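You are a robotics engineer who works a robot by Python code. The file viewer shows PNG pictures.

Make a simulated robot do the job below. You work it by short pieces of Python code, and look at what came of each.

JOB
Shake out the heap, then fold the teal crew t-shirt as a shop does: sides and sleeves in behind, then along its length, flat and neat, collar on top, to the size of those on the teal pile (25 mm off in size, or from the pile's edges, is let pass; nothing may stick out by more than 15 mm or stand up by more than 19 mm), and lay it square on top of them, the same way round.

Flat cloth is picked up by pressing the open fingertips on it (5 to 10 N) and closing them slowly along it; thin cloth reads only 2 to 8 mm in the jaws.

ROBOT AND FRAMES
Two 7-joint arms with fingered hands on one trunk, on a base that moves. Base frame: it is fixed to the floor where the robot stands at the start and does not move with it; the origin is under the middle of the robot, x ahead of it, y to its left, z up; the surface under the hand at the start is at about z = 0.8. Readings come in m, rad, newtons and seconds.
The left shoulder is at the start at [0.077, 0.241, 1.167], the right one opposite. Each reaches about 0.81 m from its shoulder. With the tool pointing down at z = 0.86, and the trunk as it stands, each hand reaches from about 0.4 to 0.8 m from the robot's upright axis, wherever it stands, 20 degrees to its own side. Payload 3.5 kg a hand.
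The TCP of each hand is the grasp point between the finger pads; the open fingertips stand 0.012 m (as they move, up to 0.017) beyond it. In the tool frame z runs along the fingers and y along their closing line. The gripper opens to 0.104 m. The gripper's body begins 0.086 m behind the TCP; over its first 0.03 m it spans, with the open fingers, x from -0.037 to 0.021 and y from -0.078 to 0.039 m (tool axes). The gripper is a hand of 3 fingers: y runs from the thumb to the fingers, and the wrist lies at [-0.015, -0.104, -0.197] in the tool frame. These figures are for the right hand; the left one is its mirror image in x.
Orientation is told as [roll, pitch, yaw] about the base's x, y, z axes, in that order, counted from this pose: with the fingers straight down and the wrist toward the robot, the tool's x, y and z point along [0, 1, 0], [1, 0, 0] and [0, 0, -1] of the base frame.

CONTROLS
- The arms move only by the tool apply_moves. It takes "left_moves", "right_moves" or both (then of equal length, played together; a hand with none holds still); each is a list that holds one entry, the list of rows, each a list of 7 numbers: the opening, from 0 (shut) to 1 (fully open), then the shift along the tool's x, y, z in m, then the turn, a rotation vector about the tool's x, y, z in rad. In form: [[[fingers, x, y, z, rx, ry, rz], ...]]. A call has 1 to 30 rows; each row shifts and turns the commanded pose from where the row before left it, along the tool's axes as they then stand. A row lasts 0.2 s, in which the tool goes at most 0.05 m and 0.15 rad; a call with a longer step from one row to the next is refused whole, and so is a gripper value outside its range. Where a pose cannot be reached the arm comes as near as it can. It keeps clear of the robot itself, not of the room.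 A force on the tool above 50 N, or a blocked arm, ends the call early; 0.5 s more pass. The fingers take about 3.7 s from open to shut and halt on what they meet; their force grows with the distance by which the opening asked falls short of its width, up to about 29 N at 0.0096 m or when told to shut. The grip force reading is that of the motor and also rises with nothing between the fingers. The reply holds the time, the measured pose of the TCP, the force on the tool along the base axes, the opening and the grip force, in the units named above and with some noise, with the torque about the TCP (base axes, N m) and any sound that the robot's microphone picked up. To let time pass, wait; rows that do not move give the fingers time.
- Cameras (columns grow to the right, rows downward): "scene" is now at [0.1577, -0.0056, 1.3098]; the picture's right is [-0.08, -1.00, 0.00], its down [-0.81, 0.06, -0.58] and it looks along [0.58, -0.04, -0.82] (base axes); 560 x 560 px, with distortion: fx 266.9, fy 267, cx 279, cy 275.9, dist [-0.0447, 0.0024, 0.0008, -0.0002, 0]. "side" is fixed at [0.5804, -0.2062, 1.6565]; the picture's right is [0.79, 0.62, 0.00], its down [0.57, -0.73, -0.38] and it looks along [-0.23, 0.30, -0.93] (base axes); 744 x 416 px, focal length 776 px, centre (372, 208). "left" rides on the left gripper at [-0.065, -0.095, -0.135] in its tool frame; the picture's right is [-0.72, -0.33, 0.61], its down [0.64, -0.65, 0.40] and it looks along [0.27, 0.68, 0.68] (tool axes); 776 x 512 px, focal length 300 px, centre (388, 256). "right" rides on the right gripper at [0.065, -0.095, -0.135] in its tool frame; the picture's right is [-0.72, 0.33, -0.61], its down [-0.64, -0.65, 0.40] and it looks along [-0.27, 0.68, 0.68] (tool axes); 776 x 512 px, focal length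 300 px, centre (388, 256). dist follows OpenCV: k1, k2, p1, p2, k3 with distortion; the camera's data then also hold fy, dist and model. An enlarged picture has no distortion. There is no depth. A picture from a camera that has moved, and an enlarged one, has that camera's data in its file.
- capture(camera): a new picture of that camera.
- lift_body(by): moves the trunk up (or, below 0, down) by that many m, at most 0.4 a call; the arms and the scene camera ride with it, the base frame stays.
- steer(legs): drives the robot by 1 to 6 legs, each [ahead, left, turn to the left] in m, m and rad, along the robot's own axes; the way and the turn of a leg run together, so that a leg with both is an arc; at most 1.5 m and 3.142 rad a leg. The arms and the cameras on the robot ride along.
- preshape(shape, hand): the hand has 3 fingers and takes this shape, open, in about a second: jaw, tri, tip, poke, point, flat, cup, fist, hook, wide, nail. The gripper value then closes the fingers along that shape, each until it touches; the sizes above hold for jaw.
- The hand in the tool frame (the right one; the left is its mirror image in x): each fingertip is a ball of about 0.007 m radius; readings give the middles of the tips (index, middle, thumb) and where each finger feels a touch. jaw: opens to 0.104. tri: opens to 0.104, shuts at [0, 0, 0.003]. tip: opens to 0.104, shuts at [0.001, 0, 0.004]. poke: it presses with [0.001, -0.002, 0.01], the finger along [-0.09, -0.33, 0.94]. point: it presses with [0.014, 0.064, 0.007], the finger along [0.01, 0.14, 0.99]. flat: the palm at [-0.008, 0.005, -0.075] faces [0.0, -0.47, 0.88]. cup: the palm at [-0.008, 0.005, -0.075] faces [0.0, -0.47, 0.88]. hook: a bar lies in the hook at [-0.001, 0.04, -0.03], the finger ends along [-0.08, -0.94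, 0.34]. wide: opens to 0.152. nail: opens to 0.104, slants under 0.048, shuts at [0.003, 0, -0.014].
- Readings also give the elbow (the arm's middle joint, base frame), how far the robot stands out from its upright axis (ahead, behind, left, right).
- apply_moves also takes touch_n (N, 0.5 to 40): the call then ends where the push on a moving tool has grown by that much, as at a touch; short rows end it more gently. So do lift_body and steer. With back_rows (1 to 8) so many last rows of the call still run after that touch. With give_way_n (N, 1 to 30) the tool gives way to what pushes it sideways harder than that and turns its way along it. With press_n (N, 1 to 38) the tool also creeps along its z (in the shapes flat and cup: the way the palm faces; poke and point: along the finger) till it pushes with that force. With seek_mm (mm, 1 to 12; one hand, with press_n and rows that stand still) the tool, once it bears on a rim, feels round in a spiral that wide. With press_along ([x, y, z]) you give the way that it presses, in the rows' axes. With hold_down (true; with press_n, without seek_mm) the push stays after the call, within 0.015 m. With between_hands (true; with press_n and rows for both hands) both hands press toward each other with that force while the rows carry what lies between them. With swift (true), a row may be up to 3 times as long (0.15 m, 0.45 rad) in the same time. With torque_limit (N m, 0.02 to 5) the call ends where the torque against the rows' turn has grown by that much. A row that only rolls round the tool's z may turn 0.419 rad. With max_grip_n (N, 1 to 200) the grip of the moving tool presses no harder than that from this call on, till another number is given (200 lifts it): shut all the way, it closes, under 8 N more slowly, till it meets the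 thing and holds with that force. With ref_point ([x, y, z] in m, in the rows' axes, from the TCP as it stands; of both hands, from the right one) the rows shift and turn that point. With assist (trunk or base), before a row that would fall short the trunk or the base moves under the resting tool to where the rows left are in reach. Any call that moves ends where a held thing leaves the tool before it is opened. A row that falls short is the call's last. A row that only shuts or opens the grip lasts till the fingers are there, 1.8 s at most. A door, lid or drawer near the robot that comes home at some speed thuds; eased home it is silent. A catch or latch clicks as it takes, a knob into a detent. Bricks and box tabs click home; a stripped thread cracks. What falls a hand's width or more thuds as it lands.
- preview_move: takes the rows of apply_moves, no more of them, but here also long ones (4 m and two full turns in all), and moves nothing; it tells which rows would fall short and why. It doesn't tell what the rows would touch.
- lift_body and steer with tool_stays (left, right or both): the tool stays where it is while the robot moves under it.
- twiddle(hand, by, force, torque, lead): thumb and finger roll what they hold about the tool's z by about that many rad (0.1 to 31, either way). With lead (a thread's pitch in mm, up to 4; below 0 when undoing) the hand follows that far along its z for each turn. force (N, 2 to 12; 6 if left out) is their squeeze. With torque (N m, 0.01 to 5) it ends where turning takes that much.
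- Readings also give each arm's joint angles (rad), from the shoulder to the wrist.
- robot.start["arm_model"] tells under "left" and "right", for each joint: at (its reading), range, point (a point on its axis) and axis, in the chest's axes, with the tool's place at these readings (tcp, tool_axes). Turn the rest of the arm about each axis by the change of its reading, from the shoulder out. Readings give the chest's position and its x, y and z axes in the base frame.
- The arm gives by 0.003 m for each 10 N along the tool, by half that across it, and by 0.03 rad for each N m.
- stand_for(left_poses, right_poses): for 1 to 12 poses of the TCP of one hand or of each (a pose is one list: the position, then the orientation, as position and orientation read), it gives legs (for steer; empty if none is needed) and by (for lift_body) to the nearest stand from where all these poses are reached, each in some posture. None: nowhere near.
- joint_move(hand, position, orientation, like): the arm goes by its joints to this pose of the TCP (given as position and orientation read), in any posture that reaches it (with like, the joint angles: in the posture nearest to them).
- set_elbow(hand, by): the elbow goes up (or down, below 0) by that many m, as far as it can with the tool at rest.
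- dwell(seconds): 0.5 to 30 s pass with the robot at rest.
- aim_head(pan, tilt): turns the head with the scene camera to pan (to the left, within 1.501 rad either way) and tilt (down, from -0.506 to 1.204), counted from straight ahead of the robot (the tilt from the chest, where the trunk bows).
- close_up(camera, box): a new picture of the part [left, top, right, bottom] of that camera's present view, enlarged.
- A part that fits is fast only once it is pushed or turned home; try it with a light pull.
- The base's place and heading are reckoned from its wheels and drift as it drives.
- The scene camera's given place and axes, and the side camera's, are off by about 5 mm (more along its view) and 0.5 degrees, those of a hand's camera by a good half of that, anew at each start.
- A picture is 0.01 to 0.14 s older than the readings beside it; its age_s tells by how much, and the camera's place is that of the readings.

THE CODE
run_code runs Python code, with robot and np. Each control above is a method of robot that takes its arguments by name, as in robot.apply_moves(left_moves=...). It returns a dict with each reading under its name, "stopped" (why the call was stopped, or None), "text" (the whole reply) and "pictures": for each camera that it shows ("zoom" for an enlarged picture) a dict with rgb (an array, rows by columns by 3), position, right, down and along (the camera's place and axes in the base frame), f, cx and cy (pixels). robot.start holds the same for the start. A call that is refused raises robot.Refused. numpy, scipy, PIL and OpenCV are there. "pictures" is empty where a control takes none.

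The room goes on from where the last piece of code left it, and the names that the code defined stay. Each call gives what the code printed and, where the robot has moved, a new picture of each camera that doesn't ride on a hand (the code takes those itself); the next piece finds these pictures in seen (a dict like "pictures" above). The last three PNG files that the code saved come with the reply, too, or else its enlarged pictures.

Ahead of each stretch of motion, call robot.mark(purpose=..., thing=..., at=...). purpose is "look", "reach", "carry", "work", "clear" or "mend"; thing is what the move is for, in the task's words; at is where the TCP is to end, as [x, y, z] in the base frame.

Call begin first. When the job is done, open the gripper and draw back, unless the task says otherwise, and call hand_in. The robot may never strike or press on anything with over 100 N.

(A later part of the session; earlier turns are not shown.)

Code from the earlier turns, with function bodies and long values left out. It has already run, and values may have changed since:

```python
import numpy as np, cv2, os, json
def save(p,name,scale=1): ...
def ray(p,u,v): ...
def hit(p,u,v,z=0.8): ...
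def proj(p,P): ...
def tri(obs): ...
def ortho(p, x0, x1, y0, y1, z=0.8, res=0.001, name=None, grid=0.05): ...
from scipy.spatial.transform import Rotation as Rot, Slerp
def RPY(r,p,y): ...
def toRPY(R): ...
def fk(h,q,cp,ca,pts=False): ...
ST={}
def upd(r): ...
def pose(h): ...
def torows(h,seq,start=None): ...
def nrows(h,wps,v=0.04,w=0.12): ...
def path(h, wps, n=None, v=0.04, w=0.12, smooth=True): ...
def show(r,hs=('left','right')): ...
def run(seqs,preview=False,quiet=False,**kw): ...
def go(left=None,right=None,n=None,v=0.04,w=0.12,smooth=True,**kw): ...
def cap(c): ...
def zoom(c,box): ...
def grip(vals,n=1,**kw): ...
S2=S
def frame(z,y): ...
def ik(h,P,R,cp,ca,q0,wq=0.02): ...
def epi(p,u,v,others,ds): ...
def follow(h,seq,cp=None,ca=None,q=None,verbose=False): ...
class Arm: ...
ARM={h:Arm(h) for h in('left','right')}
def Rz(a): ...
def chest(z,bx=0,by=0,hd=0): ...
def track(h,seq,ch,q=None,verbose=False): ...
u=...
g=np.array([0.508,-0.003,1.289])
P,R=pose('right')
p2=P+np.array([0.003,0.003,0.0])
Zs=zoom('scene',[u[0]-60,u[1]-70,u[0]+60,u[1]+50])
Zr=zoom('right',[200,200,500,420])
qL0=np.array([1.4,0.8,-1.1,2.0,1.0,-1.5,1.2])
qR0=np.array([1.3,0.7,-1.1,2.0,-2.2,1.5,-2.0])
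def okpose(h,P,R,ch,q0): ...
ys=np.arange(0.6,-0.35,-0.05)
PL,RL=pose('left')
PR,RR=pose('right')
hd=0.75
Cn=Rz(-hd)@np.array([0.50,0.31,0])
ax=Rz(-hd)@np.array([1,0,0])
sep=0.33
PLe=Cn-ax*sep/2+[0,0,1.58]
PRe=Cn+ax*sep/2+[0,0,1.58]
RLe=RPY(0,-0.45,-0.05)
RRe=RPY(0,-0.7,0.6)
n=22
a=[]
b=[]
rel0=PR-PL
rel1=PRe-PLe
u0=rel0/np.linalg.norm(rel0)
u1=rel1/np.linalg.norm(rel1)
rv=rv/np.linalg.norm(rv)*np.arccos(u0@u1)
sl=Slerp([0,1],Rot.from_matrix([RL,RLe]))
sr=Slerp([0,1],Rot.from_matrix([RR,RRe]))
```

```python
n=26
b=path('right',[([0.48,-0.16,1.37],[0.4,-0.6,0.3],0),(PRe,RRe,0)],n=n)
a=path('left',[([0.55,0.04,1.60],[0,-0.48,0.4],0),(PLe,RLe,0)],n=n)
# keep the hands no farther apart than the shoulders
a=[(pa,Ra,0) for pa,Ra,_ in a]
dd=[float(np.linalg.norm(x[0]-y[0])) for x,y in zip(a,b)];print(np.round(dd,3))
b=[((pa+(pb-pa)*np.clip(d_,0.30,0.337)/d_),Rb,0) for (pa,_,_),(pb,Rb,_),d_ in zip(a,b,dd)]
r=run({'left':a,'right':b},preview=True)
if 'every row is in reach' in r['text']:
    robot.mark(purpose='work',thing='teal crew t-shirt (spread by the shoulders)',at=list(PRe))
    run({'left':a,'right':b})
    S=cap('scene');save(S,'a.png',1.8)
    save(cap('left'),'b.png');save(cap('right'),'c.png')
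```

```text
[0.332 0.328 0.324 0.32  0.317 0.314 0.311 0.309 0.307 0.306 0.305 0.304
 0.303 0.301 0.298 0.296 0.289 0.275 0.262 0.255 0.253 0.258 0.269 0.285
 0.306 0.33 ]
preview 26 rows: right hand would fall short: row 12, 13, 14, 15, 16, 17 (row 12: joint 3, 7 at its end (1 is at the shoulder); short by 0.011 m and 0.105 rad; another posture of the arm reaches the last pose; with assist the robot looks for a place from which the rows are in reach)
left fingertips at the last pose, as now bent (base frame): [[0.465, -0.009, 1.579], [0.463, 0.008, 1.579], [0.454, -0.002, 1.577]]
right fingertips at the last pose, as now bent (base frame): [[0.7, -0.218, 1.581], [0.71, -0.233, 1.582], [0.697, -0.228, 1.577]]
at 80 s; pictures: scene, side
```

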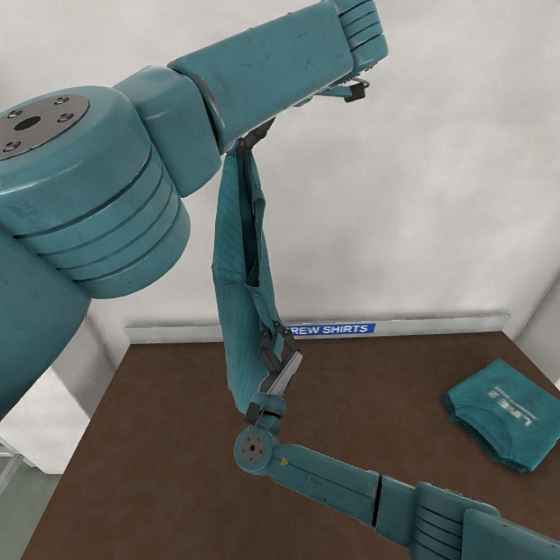

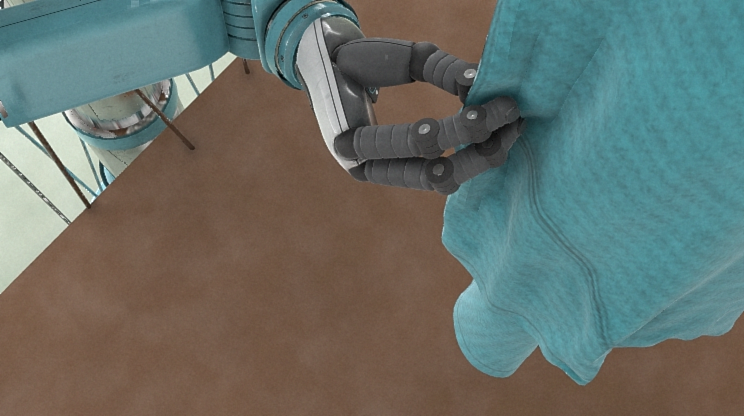

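```python
def CH(): return np.array(ST['chest position'],float),np.array(ST['chest axes']).T
def jfk(h,q):
    c,C=CH();p,r,ps,_=ARM[h].fk(q);return C@p+c,C@r
c,C=CH()
for seed in ([1.7,0.5,-1.3,1.3,-2.2,1.0,-2.1],[1.5,0.5,-1.0,1.3,-2.0,0.8,-2.3]):
    qe,e,ps=ARM['right'].ik(C.T@(PRe-c),C.T@RRe,seed);print(qe.round(2),e,ps[3].round(2))
q0=np.array(ST['right_joint angles'])
qm=np.array([0.8,0.75,-1.2,1.9,-1.8,-0.2,-2.5])
from scipy.interpolate import PchipInterpolator as PI
f=PI([0,0.5,1],np.array([q0,qm,qe]))
n=26;b=[];P0,R0_=jfk('right',q0);dP=PR-P0
for i in range(1,n+1):
    p,r=jfk('right',f(i/n));b.append((p+dP*(1-i/n),r,0))
print(np.array([x[0] for x in b])[::3],[toRPY(x[1]).round(2) for x in b[::5]])
a=path('left',[([0.55,0.05,1.60],[0,-0.48,0.4],0),(PLe,RLe,0)],n=n)
print(np.round([np.linalg.norm(x[0]-y[0]) for x,y in zip(a,b)],3))
rw=np.array(torows('right',b));print(np.linalg.norm(rw[:,1:4],axis=1).max(),np.linalg.norm(rw[:,4:],axis=1).max())
r=run({'left':a,'right':b},preview=True)
```

```text
[ 1.91  0.76 -1.69  1.28 -1.57  0.36 -2.95] 0.04489322127658494 [ 0.25 -0.43  0.08]
[ 1.91  0.76 -1.69  1.28 -1.57  0.36 -2.95] 0.04489322127658496 [ 0.25 -0.43  0.08]
[[ 0.5092  0.002   1.305 ]
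 [ 0.4896  0.0063  1.3461]
 [ 0.4641  0.0073  1.3658]
 [ 0.4492  0.0039  1.37  ]
 [ 0.4503  0.0042  1.3743]
 [ 0.4696  0.0057  1.3798]
 [ 0.5163 -0.0143  1.3889]
 [ 0.5889 -0.0695  1.4273]
 [ 0.6641 -0.1694  1.5253]] [array([ 2.01, -0.04, -0.99]), array([ 1.9 , -0.35, -0.47]), array([ 1.49, -0.54, -0.05]), array([ 1.12, -0.59,  0.22]), array([ 0.56, -0.63,  0.45]), array([-0.01, -0.74,  0.46])]
[0.319 0.303 0.29  0.279 0.272 0.267 0.264 0.263 0.262 0.261 0.259 0.256
 0.25  0.242 0.233 0.226 0.218 0.212 0.206 0.203 0.202 0.207 0.22  0.24
 0.27  0.309]
0.06804854841027098 0.13621047824597435
preview 26 rows: every row is in reach
left fingertips at the last pose, as now bent (base frame): [[0.464, -0.009, 1.579], [0.463, 0.008, 1.579], [0.453, -0.002, 1.577]]
right fingertips at the last pose, as now bent (base frame): [[0.685, -0.205, 1.576], [0.692, -0.22, 1.577], [0.681, -0.214, 1.572]]
at 82 s; pictures: scene, side
```

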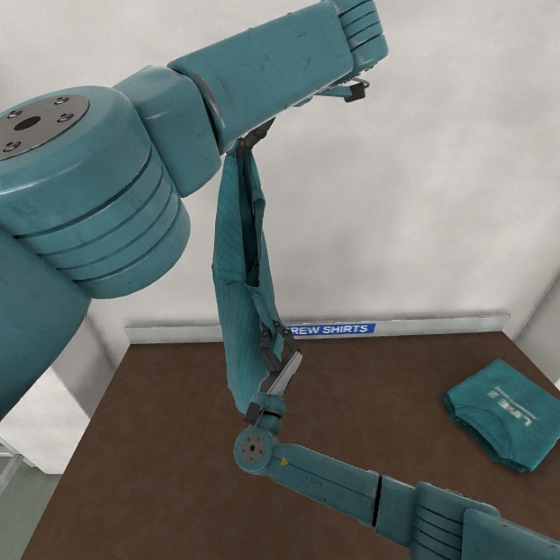

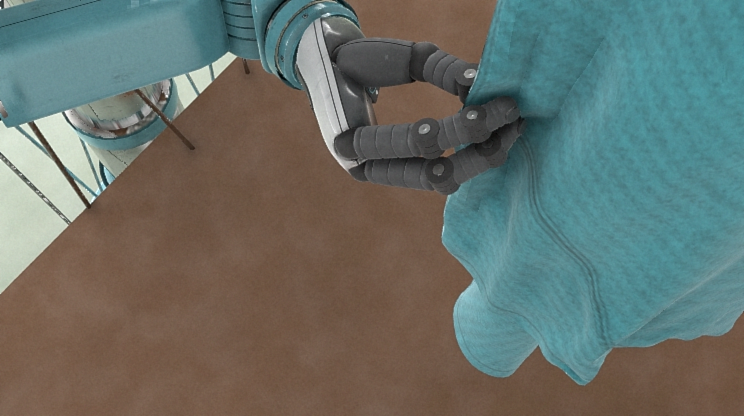

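```python
seedA=np.array([1.5,0.6,-1.1,1.6,-2.2,1.3,-2.1])
for xy in ([0.70,-0.226],[0.66,-0.26],[0.66,-0.19]):
  for pit,yaw in ((-0.2,0.3),(-0.4,0.3),(-0.4,0.6),(-0.2,0.6),(-0.6,0.2),(-0.6,0.5)):
    s=''
    for cz,z in ((1.52,1.56),(1.45,1.45),(1.3,1.3),(1.3,1.1),(1.17,1.0),(1.17,0.83)):
        c_,C_=chest(cz);q,e,ps=ARM['right'].ik(C_.T@(np.array(xy+[z])-c_),C_.T@RPY(0,pit,yaw),seedA,it=50,mg=0.05)
        s+=' | %s e%.3f'%(q[[2,4,5,6]].round(1),e)
    print(xy,pit,yaw,s)
```

```text
[0.7, -0.226] -0.2 0.3  | [-1.6 -1.6  1.  -3. ] e0.027 | [-1.6 -1.6  1.  -3. ] e0.014 | [-1.5 -1.6  1.  -3. ] e0.002 | [-1.3 -2.   0.8 -2.8] e0.000 | [-1.2 -2.   0.9 -2.8] e0.000 | [-1.4 -2.2  0.6 -2.7] e0.000
[0.7, -0.226] -0.4 0.3  | [-1.6 -1.6  0.8 -3. ] e0.005 | [-1.2 -1.9  1.  -2.9] e0.000 | [-1.1 -2.   1.  -2.8] e0.000 | [-1.3 -2.2  0.6 -2.6] e0.000 | [-1.2 -2.2  0.7 -2.6] e0.000 | [-1.3 -2.6  0.4 -2.4] e0.000
[0.7, -0.226] -0.4 0.6  | [-1.6 -1.6  0.7 -3. ] e0.062 | [-1.7 -1.6  0.6 -3. ] e0.052 | [-1.7 -1.6  0.7 -3. ] e0.043 | [-2.1 -1.6  0.2 -3. ] e0.027 | [-2.  -1.6  0.2 -3. ] e0.021 | [-2.5 -1.9 -0.3 -2.4] e0.000
[0.7, -0.226] -0.2 0.6  | [-1.6 -1.6  0.9 -3. ] e0.078 | [-1.6 -1.6  0.9 -3. ] e0.067 | [-1.6 -1.6  0.9 -3. ] e0.057 | [-2.  -1.6  0.4 -3. ] e0.038 | [-1.9 -1.6  0.5 -3. ] e0.032 | [-2.2 -1.6  0.1 -3. ] e0.028
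[0.7, -0.226] -0.6 0.2  | [-1.2 -2.2  0.8 -2.7] e0.000 | [-1.2 -2.3  0.8 -2.5] e0.000 | [-1.2 -2.3  0.9 -2.5] e0.000 | [-1.1 -2.8  0.6 -2.2] e0.000 | [-1.1 -2.7  0.7 -2.2] e0.000 | [-0.4 -2.8  0.4 -2.9] e0.000
[0.7, -0.226] -0.6 0.5  | [-1.7 -1.6  0.5 -3. ] e0.027 | [-1.7 -1.6  0.4 -3. ] e0.019 | [-1.7 -1.6  0.4 -3. ] e0.010 | [-1.7 -1.8  0.1 -3. ] e0.000 | [-1.4 -2.   0.3 -2.9] e0.000 | [-1.5 -2.4 -0.1 -2.5] e0.000
[0.66, -0.26] -0.2 0.3  | [-1.6 -1.6  1.1 -3. ] e0.016 | [-1.6 -1.6  1.  -3. ] e0.004 | [-1.1 -1.9  1.3 -2.9] e0.000 | [-1.2 -2.   0.9 -2.8] e0.000 | [-1.2 -2.   1.  -2.7] e0.000 | [-1.4 -2.2  0.6 -2.6] e0.000
[0.66, -0.26] -0.4 0.3  | [-1.2 -1.8  1.  -3. ] e0.000 | [-1.1 -1.9  1.  -2.9] e0.000 | [-1.1 -1.9  1.1 -2.8] e0.000 | [-1.2 -2.3  0.6 -2.6] e0.000 | [-1.2 -2.2  0.7 -2.6] e0.000 | [-1.2 -2.6  0.4 -2.4] e0.000
[0.66, -0.26] -0.4 0.6  | [-1.6 -1.6  0.8 -3. ] e0.057 | [-1.7 -1.6  0.7 -3. ] e0.048 | [-1.6 -1.6  0.7 -3. ] e0.041 | [-2.2 -1.6  0.1 -3. ] e0.024 | [-2.2 -1.6  0.2 -3. ] e0.020 | [-2.4 -1.9 -0.3 -2.6] e0.000
[0.66, -0.26] -0.2 0.6  | [-1.6 -1.6  1.  -3. ] e0.071 | [-1.6 -1.6  0.9 -3. ] e0.061 | [-1.6 -1.6  1.  -3. ] e0.052 | [-2.1 -1.6  0.4 -3. ] e0.033 | [-2.  -1.6  0.5 -3. ] e0.029 | [-2.3 -1.6  0.1 -3. ] e0.021
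[0.66, -0.26] -0.6 0.2  | [-1.1 -2.1  0.9 -2.6] e0.000 | [-1.1 -2.2  0.9 -2.5] e0.000 | [-1.1 -2.3  0.9 -2.5] e0.000 | [-1.1 -2.8  0.6 -2.2] e0.000 | [-1.1 -2.7  0.7 -2.2] e0.000 | [-0.4 -2.8  0.4 -2.8] e0.000
[0.66, -0.26] -0.6 0.5  | [-1.7 -1.6  0.5 -3. ] e0.024 | [-1.7 -1.6  0.4 -3. ] e0.016 | [-1.7 -1.6  0.5 -3. ] e0.010 | [-1.6 -1.8  0.1 -3. ] e0.000 | [-1.3 -1.9  0.3 -2.9] e0.000 | [-1.4 -2.5 -0.1 -2.5] e0.000
[0.66, -0.19] -0.2 0.3  | [-1.2 -1.8  1.2 -3. ] e0.000 | [-1.2 -1.9  1.2 -2.8] e0.000 | [-1.2 -1.9  1.3 -2.8] e0.000 | [-1.3 -2.2  0.9 -2.6] e0.000 | [-1.2 -2.2  1.  -2.6] e0.000 | [-1.4 -2.4  0.7 -2.4] e0.000
[0.66, -0.19] -0.4 0.3  | [-1.2 -2.   1.1 -2.8] e0.000 | [-1.2 -2.   1.  -2.7] e0.000 | [-1.1 -2.1  1.1 -2.6] e0.000 | [-1.3 -2.4  0.8 -2.4] e0.000 | [-1.2 -2.4  0.9 -2.4] e0.000 | [-1.2 -2.8  0.6 -2.2] e0.000
[0.66, -0.19] -0.4 0.6  | [-1.5 -1.6  0.8 -3. ] e0.035 | [-1.6 -1.6  0.7 -3. ] e0.026 | [-1.6 -1.6  0.8 -3. ] e0.017 | [-2.  -1.6  0.2 -3. ] e0.002 | [-1.5 -1.8  0.5 -3. ] e0.000 | [-1.7 -2.   0.1 -2.9] e0.000
[0.66, -0.19] -0.2 0.6  | [-1.5 -1.6  1.  -3. ] e0.051 | [-1.5 -1.6  1.  -3. ] e0.040 | [-1.5 -1.6  1.  -3. ] e0.030 | [-1.9 -1.6  0.5 -3. ] e0.012 | [-1.9 -1.6  0.6 -3. ] e0.006 | [-2.1 -1.6  0.2 -3. ] e0.003
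[0.66, -0.19] -0.6 0.2  | [-1.2 -2.3  1.  -2.4] e0.000 | [-1.2 -2.4  0.9 -2.4] e0.000 | [-1.2 -2.4  1.  -2.3] e0.000 | [-0.5 -2.8  0.9 -2.7] e0.005 | [-0.8 -2.8  0.9 -2.4] e0.002 | [-0.4 -2.8  0.5 -3. ] e0.045
[0.66, -0.19] -0.6 0.5  | [-1.5 -1.6  0.6 -3. ] e0.002 | [-1.1 -1.9  0.7 -2.9] e0.000 | [-1.1 -1.9  0.8 -2.8] e0.000 | [-1.3 -2.4  0.4 -2.6] e0.000 | [-1.2 -2.4  0.5 -2.6] e0.000 | [-1.1 -2.7  0.1 -2.5] e0.000
at 82 s; pictures: none, as the robot has not moved
```

```python
hd=0.8
Cn=Rz(-hd)@np.array([0.495,0.32,0]);ax=Rz(-hd)@np.array([1,0,0]);sep=0.33
PLe=Cn-ax*sep/2+[0,0,1.56];PRe=Cn+ax*sep/2+[0,0,1.56];print(PLe,PRe)
RLe=RPY(0,-0.45,0.05);RRe=RPY(0,-0.52,0.22)
qe,e,ps=ARM['right'].ik(C.T@(PRe-c),C.T@RRe,seedA,it=60);print(qe.round(2),e)
qm=np.array([0.85,0.85,-1.2,1.85,-1.9,-0.2,-2.45])
f=PI([0,0.5,1],np.array([q0,qm,qe]))
ss=np.linspace(0,1,201);FF=[jfk('right',f(s)) for s in ss]
cost=np.r_[0,np.cumsum([max(np.linalg.norm(FF[i+1][0]-FF[i][0])/0.04,Rot.from_matrix(FF[i][1].T@FF[i+1][1]).magnitude()/0.12) for i in range(200)])]
n=int(np.ceil(cost[-1]));print(n)
b=[]
for i in range(1,n+1):
    s=np.interp(i/n*cost[-1],cost,ss);p,r=jfk('right',f(s));b.append((p+dP*(1-s),r,0))
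# left hand keeps the shoulder line nearly taut by staying to the left
a=path('left',[([0.55,0.13,1.60],[0,-0.48,0.35],0),([0.50,0.12,1.58],[0,-0.46,0.15],0),(PLe,RLe,0)],n=n)
print(np.array([x[0] for x in b])[::3])
print(np.round([np.linalg.norm(x[0]-y[0]) for x,y in zip(a,b)],3))
r=run({'left':a,'right':b},preview=True)
```

```text
[ 0.4595 -0.0138  1.56  ] [ 0.6894 -0.2505  1.56  ]
[ 1.68  0.65 -1.16  1.16 -2.02  0.91 -2.82] 0.00016702467383282143
23
[[ 0.5125 -0.0095  1.3043]
 [ 0.5036 -0.0308  1.3468]
 [ 0.4877 -0.0423  1.3697]
 [ 0.4821 -0.0498  1.3717]
 [ 0.5021 -0.0502  1.3671]
 [ 0.5667 -0.0922  1.384 ]
 [ 0.6389 -0.163   1.4407]
 [ 0.683  -0.2314  1.526 ]]
[0.322 0.309 0.298 0.291 0.286 0.284 0.285 0.288 0.293 0.296 0.293 0.285
 0.28  0.278 0.277 0.278 0.281 0.287 0.295 0.303 0.313 0.322 0.33 ]
preview 23 rows: every row is in reach
left fingertips at the last pose, as now bent (base frame): [[0.468, -0.02, 1.559], [0.465, -0.004, 1.559], [0.457, -0.015, 1.557]]
right fingertips at the last pose, as now bent (base frame): [[0.695, -0.243, 1.56], [0.698, -0.26, 1.561], [0.687, -0.251, 1.558]]
at 85 s; pictures: scene, side
```

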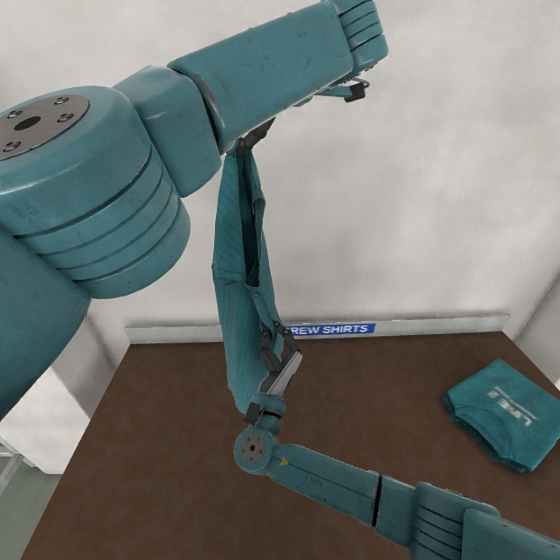

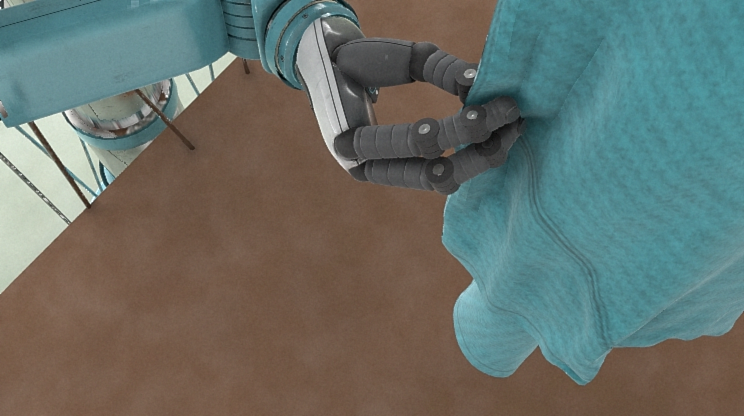

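```python
robot.mark(purpose='work',thing='teal crew t-shirt (spread by the shoulders)',at=list(PRe))
run({'left':a,'right':b})
S=cap('scene');save(S,'a.png',1.8)
save(cap('left'),'b.png');save(cap('right'),'c.png')
```

```text
t 90.3 stopped: None
left [0.4599, -0.0142, 1.5599] [0.002, -0.454, 0.051] F [0.9, 0.1, -1.0] w 0.0011 gf 28.7 q [2.047, 0.188, -1.454, 1.841, 0.972, -1.758, 1.593]
right [0.6894, -0.251, 1.5598] [0.0, -0.518, 0.218] F [-0.1, 1.2, 0.1] w 0.0026 gf 29.3 q [2.213, 0.599, -2.21, 1.161, -1.388, 0.445, -2.724]
  > left joints allow a turn about the tool's z of: [2.967, -1.745]
  > right joints allow a turn about the tool's z of: [0.0, 0.0]
at 91 s; pictures: scene, side, a.png, b.png, c.png
```

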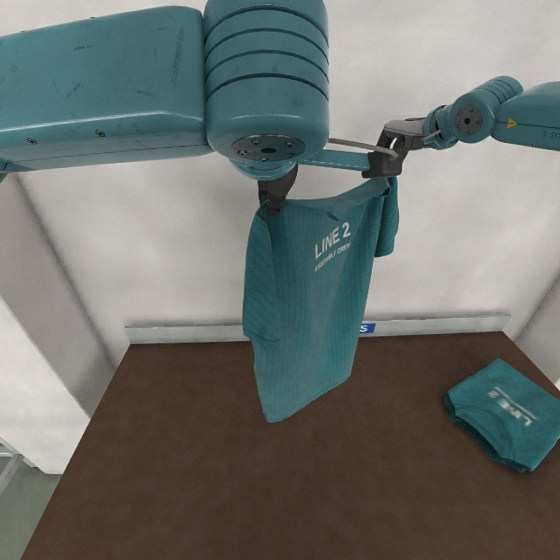

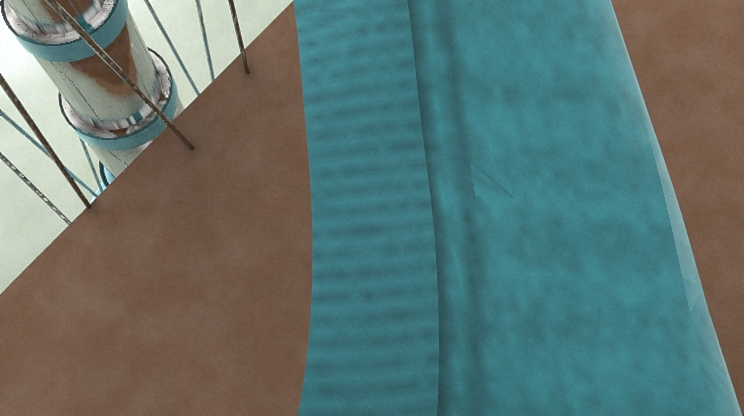

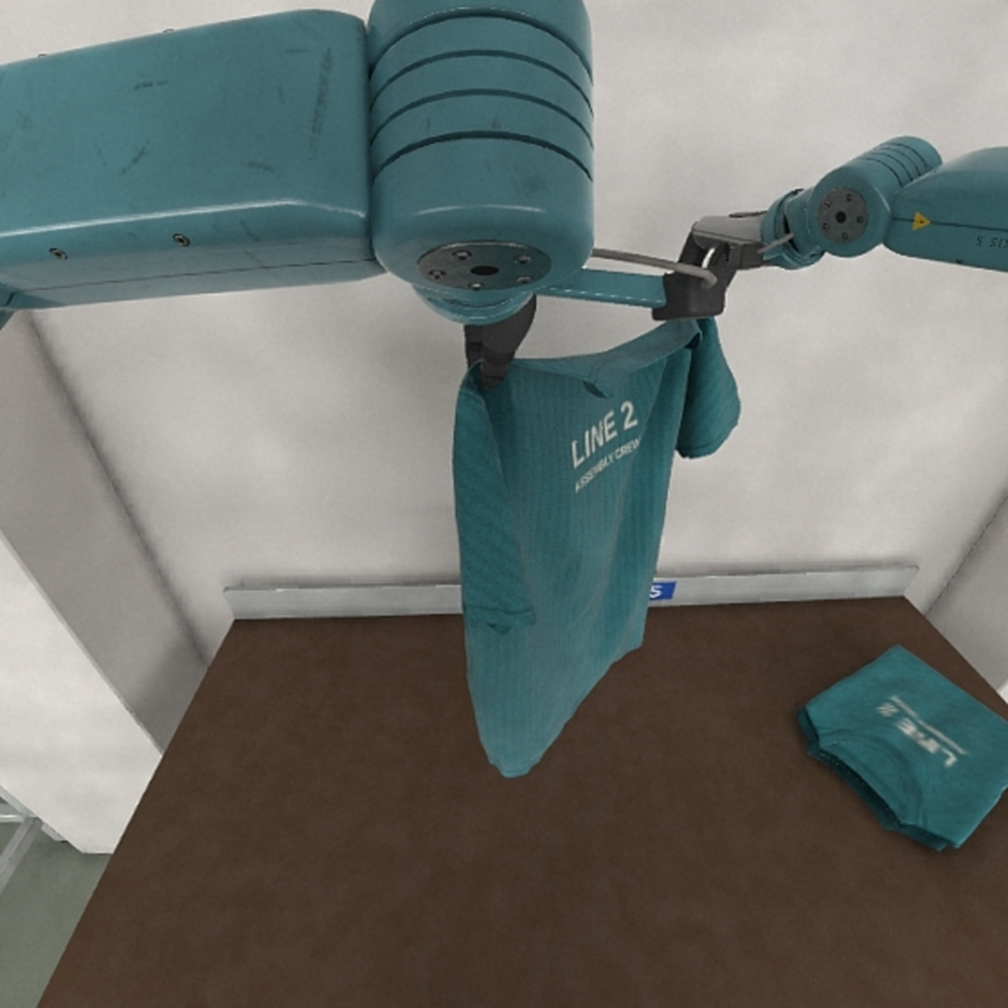

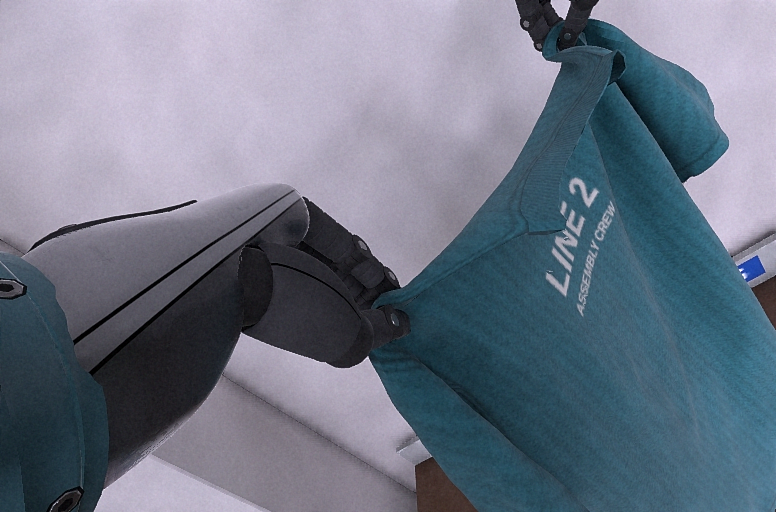

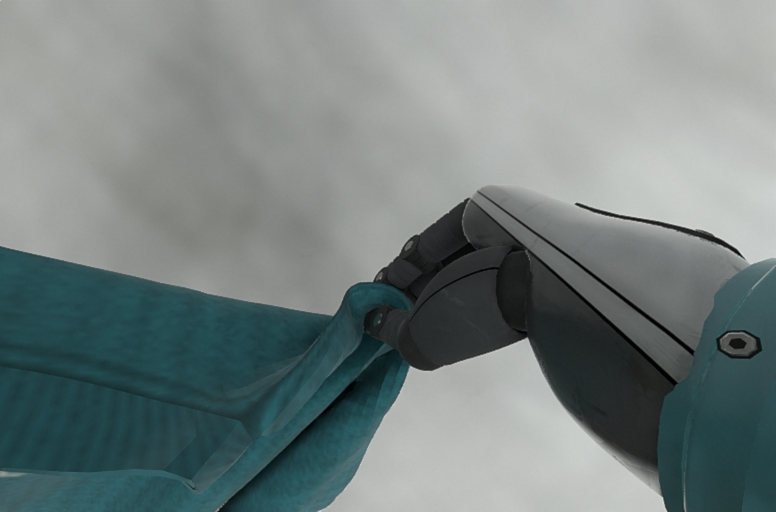

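```python
PL,RL=pose('left');PR,RR=pose('right')
ax=(PR-PL);ax[2]=0;ax/=np.linalg.norm(ax);nb=np.array([-ax[1],ax[0],0])  # toward the shirt's back
print(ax,nb)
offs=[0.0*nb,(0.03*nb+[0,0,0.05]),(0.03*nb+[0,0,0.05]),(-0.02*nb+[0,0,-0.03]),(-0.02*nb+[0,0,-0.03]),(0.03*nb+[0,0,0.05]),(0.03*nb+[0,0,0.05]),(-0.01*nb+[0,0,-0.02]),(-0.01*nb+[0,0,-0.02])]
a=[(PL-0.007*ax+o,RL,0) for o in offs];b=[(PR+0.005*ax+o,RR,0) for o in offs]
r=run({'left':a,'right':b},preview=True)
if 'every row is in reach' in r['text']:
    robot.mark(purpose='work',thing='teal crew t-shirt (shake out)',at=list(b[-1][0]))
    run({'left':a,'right':b},swift=True)
    upd(robot.dwell(seconds=1.0))
    S=cap('scene');Zs=zoom('scene',[200,150,440,440]);save(Zs,'a.png',1.8)
    Lc=cap('left');save(Lc,'b.png');Rc=cap('right');save(Rc,'c.png')
```

```text
[ 0.696  -0.7181  0.    ] [0.7181 0.696  0.    ]
preview 9 rows: every row is in reach
left fingertips at the last pose, as now bent (base frame): [[0.456, -0.022, 1.539], [0.453, -0.006, 1.539], [0.444, -0.017, 1.537]]
right fingertips at the last pose, as now bent (base frame): [[0.691, -0.254, 1.54], [0.694, -0.271, 1.541], [0.683, -0.262, 1.539]]
t 97.2 stopped: None
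left [0.4475, -0.0161, 1.5394] [0.002, -0.45, 0.052] F [1.0, -0.1, -0.4] w 0.0011 gf 28.8 q [2.082, 0.19, -1.527, 1.911, 1.005, -1.737, 1.698]
right [0.6859, -0.2609, 1.5403] [0.0, -0.52, 0.22] F [-0.4, 1.7, 0.2] w 0.0026 gf 28.9 q [2.166, 0.661, -2.152, 1.218, -1.522, 0.442, -2.656]
  > left joints allow a turn about the tool's z of: [3.316, -1.92]
  > right joints allow a turn about the tool's z of: [0.0, 0.0]
at 99 s; pictures: scene, side, a.png, b.png, c.png
```

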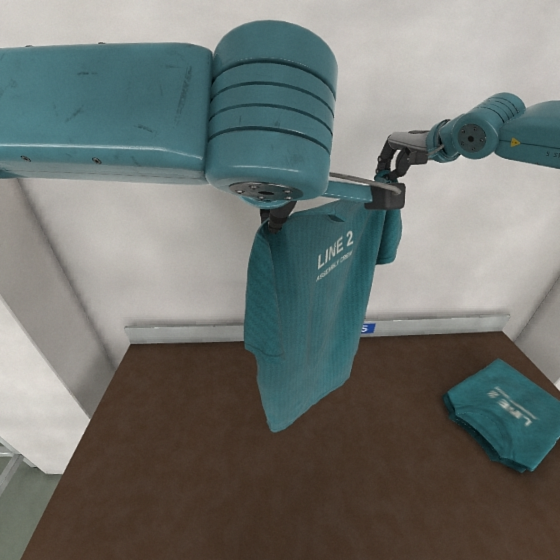

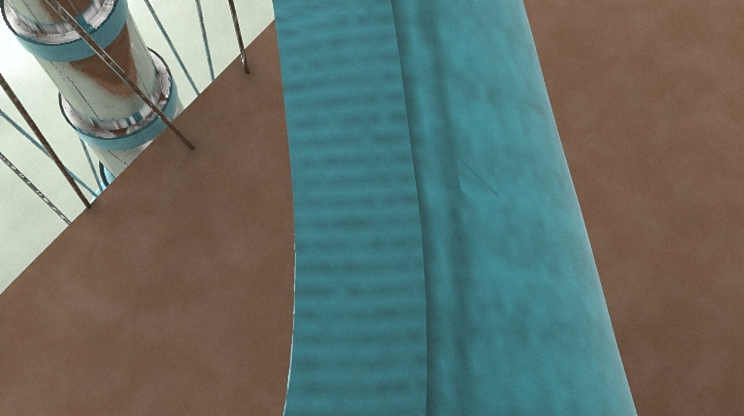

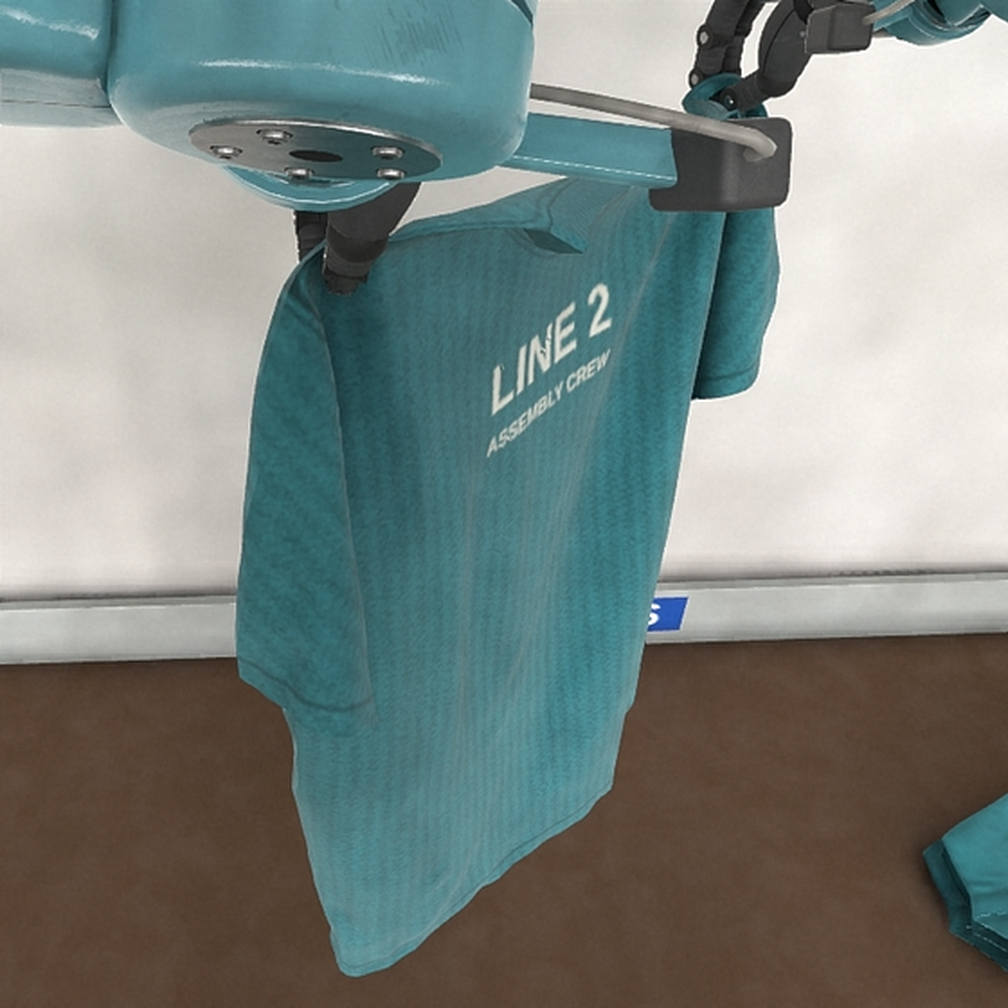

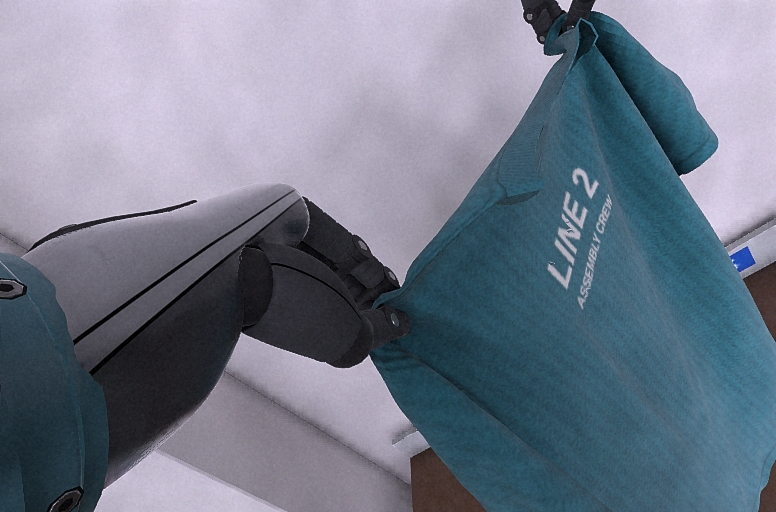

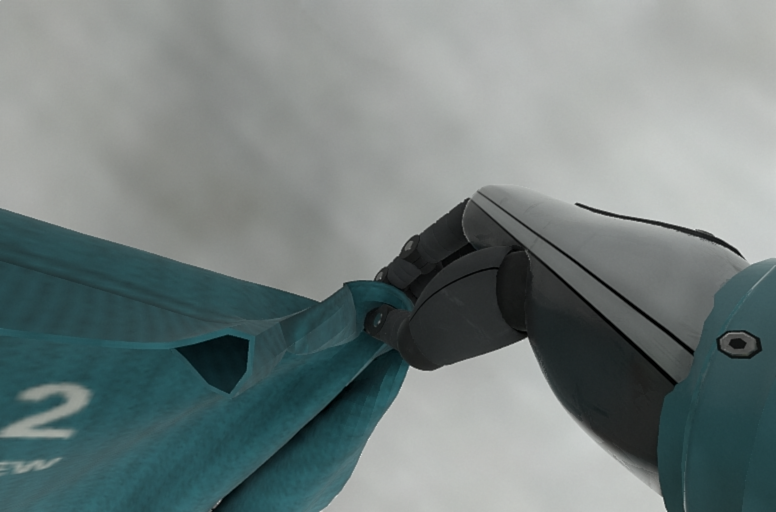

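```python
PL,RL=pose('left');PR,RR=pose('right')
def hitplane(p,u,v,P0,n):
    o,d=ray(p,u,v);return o+d*((P0-o)@n)/(d@n)
for uv in [(350,975),(480,888),(610,790),(240,675),(375,720),(750,388)]:
    X=hitplane(Zs,uv[0]/1.8,uv[1]/1.8,PL,nb);print(uv,X,'along',(X-PL)@ax)
print(ST['robot x, y, heading'])
x0,y0,h0=ST['robot x, y, heading']
# a leg with a turn is an arc: solve for the leg that ends at the wanted place
def leg(dx,dy,dth):
    if abs(dth)<1e-6: return [dx,dy,0.0]
    A=np.array([[np.sin(dth),-(1-np.cos(dth))],[1-np.cos(dth),np.sin(dth)]])/dth
    v=np.linalg.solve(A,[dx,dy]);return [float(v[0]),float(v[1]),float(dth)]
def drive(x,y,h,**kw):
    x0,y0,h0=ST['robot x, y, heading'];d=Rz(-h0)@np.array([x-x0,y-y0,0])
    r=upd(robot.steer(legs=[leg(float(d[0]),float(d[1]),h-h0)],**kw));show(r);print('base',ST['robot x, y, heading'],ST['stands out']);return r
hd=float(-np.arctan2(ax[1],ax[0]));Cc=Rz(hd)@((PL+PR)/2-[x0,y0,0]);print(hd,Cc)
robot.mark(purpose='carry',thing='teal crew t-shirt (to where it is laid out)',at=[0.64,0.45,1.54])
r=drive(0.47-Cc[0],0.45-Cc[1],hd)
S=cap('scene');save(S,'a.png',1.8)
```

```text
(350, 975) [ 0.4475 -0.0157  0.9413] along 4.236060052906351e-05
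(480, 888) [ 0.5772 -0.1495  0.8208] along 0.18630037859746246
(610, 790) [ 0.7876 -0.3666  0.6543] along 0.4886419880523248
(240, 675) [0.3965 0.0369 1.3546] along -0.0732582921006624
(375, 720) [ 0.465  -0.0338  1.229 ] along 0.02517026852124382
(750, 388) [ 0.8588 -0.4401  1.2186] along 0.5909819899139336
[-0.0043, -0.0005, -0.001]
0.8010520422666555 [0.4962 0.3143 1.5399]
t 102.8 stopped: stopped in leg 1: the robot was blocked (the scanner: something stands in the base's way); the commanded pose is now the measured one
left [0.4498, 0.0305, 1.5395] [0.002, -0.45, 0.126] F [1.1, -0.1, -1.2] w 0.0011 gf 29.2 q [2.082, 0.19, -1.527, 1.911, 1.005, -1.737, 1.698]
right [0.7055, -0.1962, 1.5405] [0.0, -0.522, 0.293] F [-0.2, 1.4, 0.4] w 0.0026 gf 28.7 q [2.166, 0.661, -2.152, 1.218, -1.524, 0.442, -2.656]
  > stops so far: 1
  > stopped in leg 1: the robot was blocked (the scanner: something stands in the base's way); the commanded pose is now the measured one
base [0.005, 0.0126, 0.073] [0.72, 0.24, 0.32, 0.48]
at 103 s; pictures: scene, side, a.png
```

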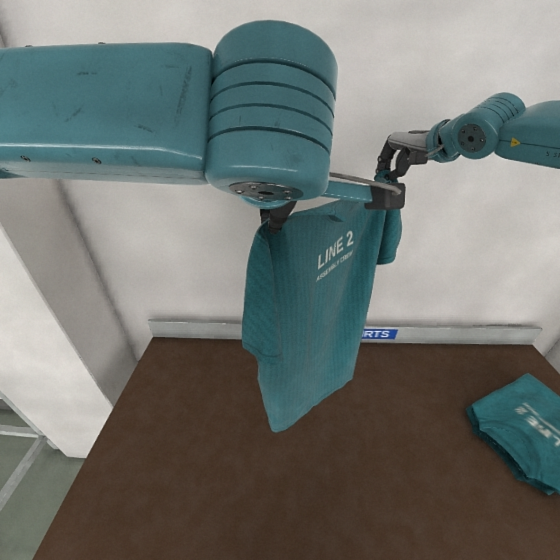

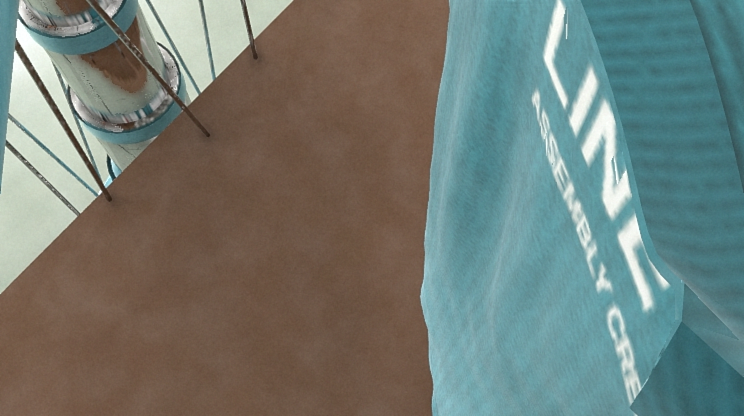

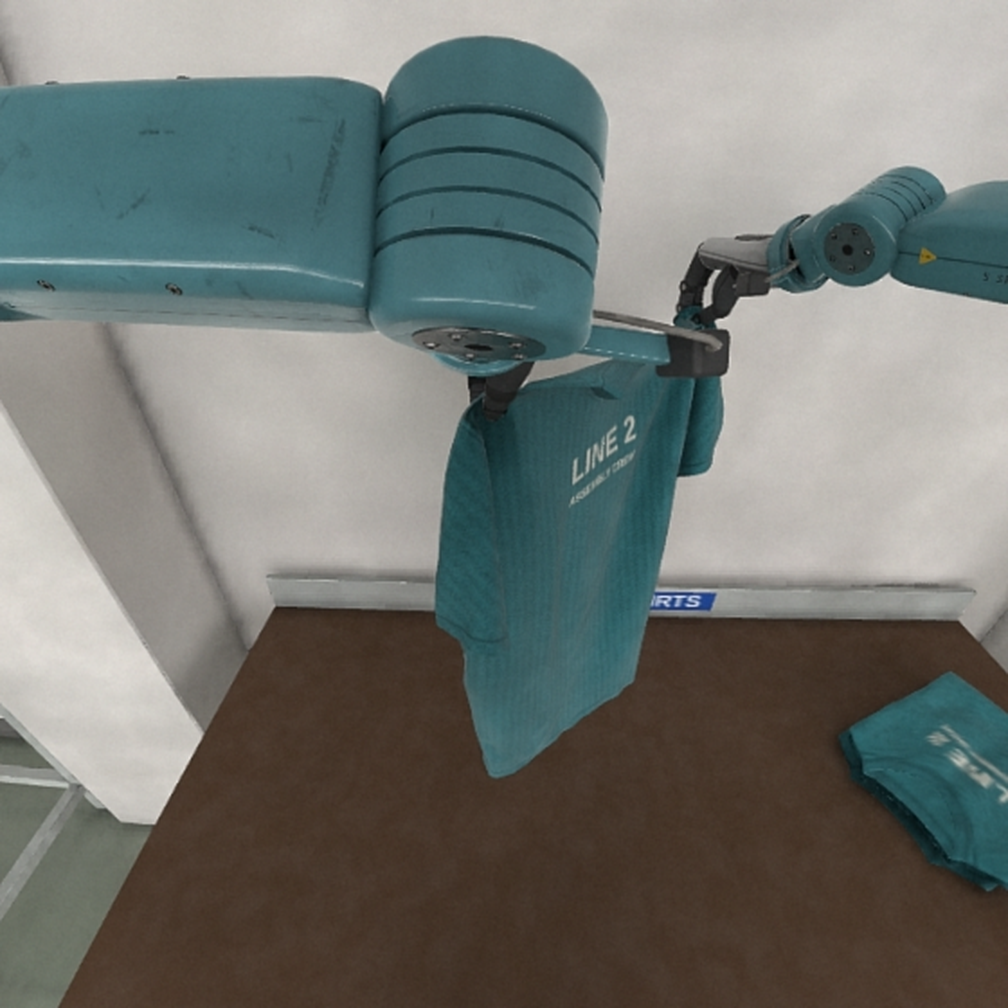

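```python
save(zoom('side',[0,0,320,300]),'a.png',1.5)
save(zoom('scene',[0,360,200,560]),'b.png',1.4)
print(r['text'])
```

```text
t: 102.8
left_position: [0.4498, 0.0305, 1.5395]
left_orientation: [0.002, -0.45, 0.126]
left_force: [1.1, -0.1, -1.2]
left_ft_torque: [0.01, 0.05, -0.02]
left_grip_width: 0.0011
left_finger_force: 29.2
left_shape: jaw
left_fingertips: [[-0.0065, 0.0072, 0.0038], [0.01, 0.0051, 0.0027], [0.0001, -0.0039, -0.0002]]
left_joint angles: [2.082, 0.19, -1.527, 1.911, 1.005, -1.737, 1.698]
left_elbow: [0.266, 0.303, 1.668]
right_position: [0.7055, -0.1962, 1.5405]
right_orientation: [0.0, -0.522, 0.293]
right_force: [-0.2, 1.4, 0.4]
right_ft_torque: [-0.05, 0.06, -0.09]
right_grip_width: 0.0026
right_finger_force: 28.7
right_shape: jaw
right_fingertips: [[0.0061, 0.006, 0.0037], [-0.0112, 0.005, 0.0024], [0.0004, -0.0032, -0.0008]]
right_joint angles: [2.166, 0.661, -2.152, 1.218, -1.524, 0.442, -2.656]
right_elbow: [0.272, -0.375, 1.648]
trunk travel left (down, up): [-0.614, 0.14]
robot x, y, heading: [0.005, 0.0126, 0.073]
stands out: [0.72, 0.24, 0.32, 0.48]
chest position: [0.004, 0.0133, 1.5202]
chest axes: [[0.9973, 0.0734, -0.0044], [-0.0734, 0.9973, 0.0], [0.0044, 0.0003, 1.0]]
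head pan, tilt: [-0.052, 0.602]
stops so far: 1
stopped in leg 1: the robot was blocked (the scanner: something stands in the base's way); the commanded pose is now the measured one
at 106 s; pictures: a.png, b.png
```

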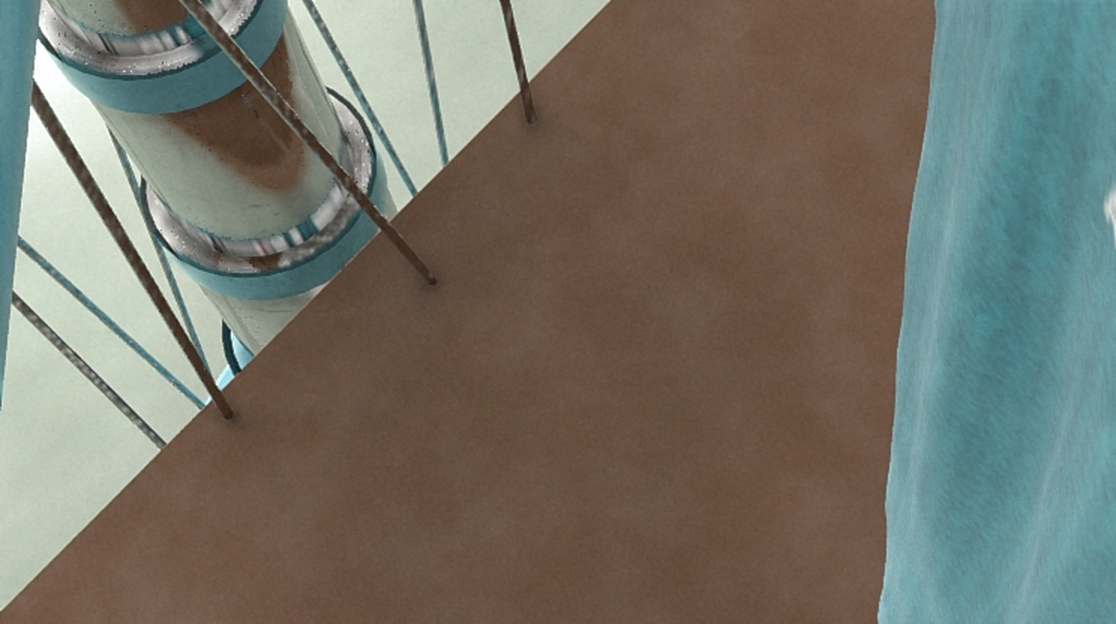

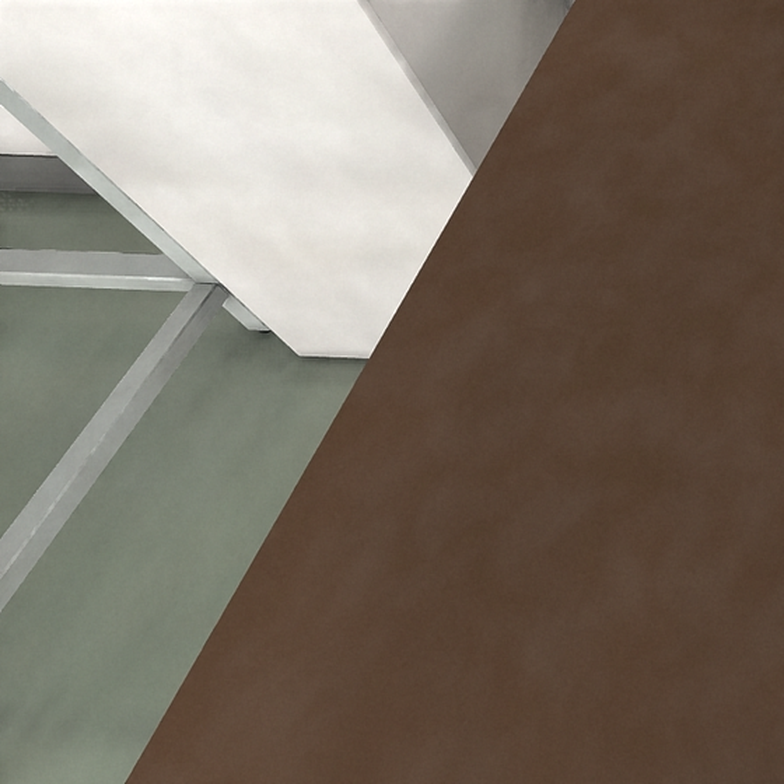

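```python
x0,y0,h0=ST['robot x, y, heading']
d=Rz(-h0)@np.array([-0.035-x0,0.13-y0,0])
robot.mark(purpose='carry',thing='teal crew t-shirt (to where it is laid out)',at=[0.63,0.45,1.54])
r=upd(robot.steer(legs=[[float(d[0]),float(d[1]),0.0],[0.0,0.0,hd-h0]]));show(r);print('base',ST['robot x, y, heading'],ST['stands out'])
S=cap('scene');save(S,'a.png',1.8)
```

```text
t 109.2 stopped: None
left [0.2921, 0.4322, 1.5395] [0.002, -0.45, 0.834] F [0.7, 0.9, -1.1] w 0.0011 gf 29.2 q [2.082, 0.19, -1.527, 1.911, 1.005, -1.735, 1.696]
right [0.6339, 0.427, 1.5405] [0.0, -0.522, 1.002] F [-0.5, 0.2, 0.4] w 0.0022 gf 28.8 q [2.168, 0.66, -2.154, 1.218, -1.524, 0.442, -2.655]
  > stops so far: 1
base [-0.0322, 0.1279, 0.785] [0.72, 0.24, 0.32, 0.48]
at 109 s; pictures: scene, side, a.png
```

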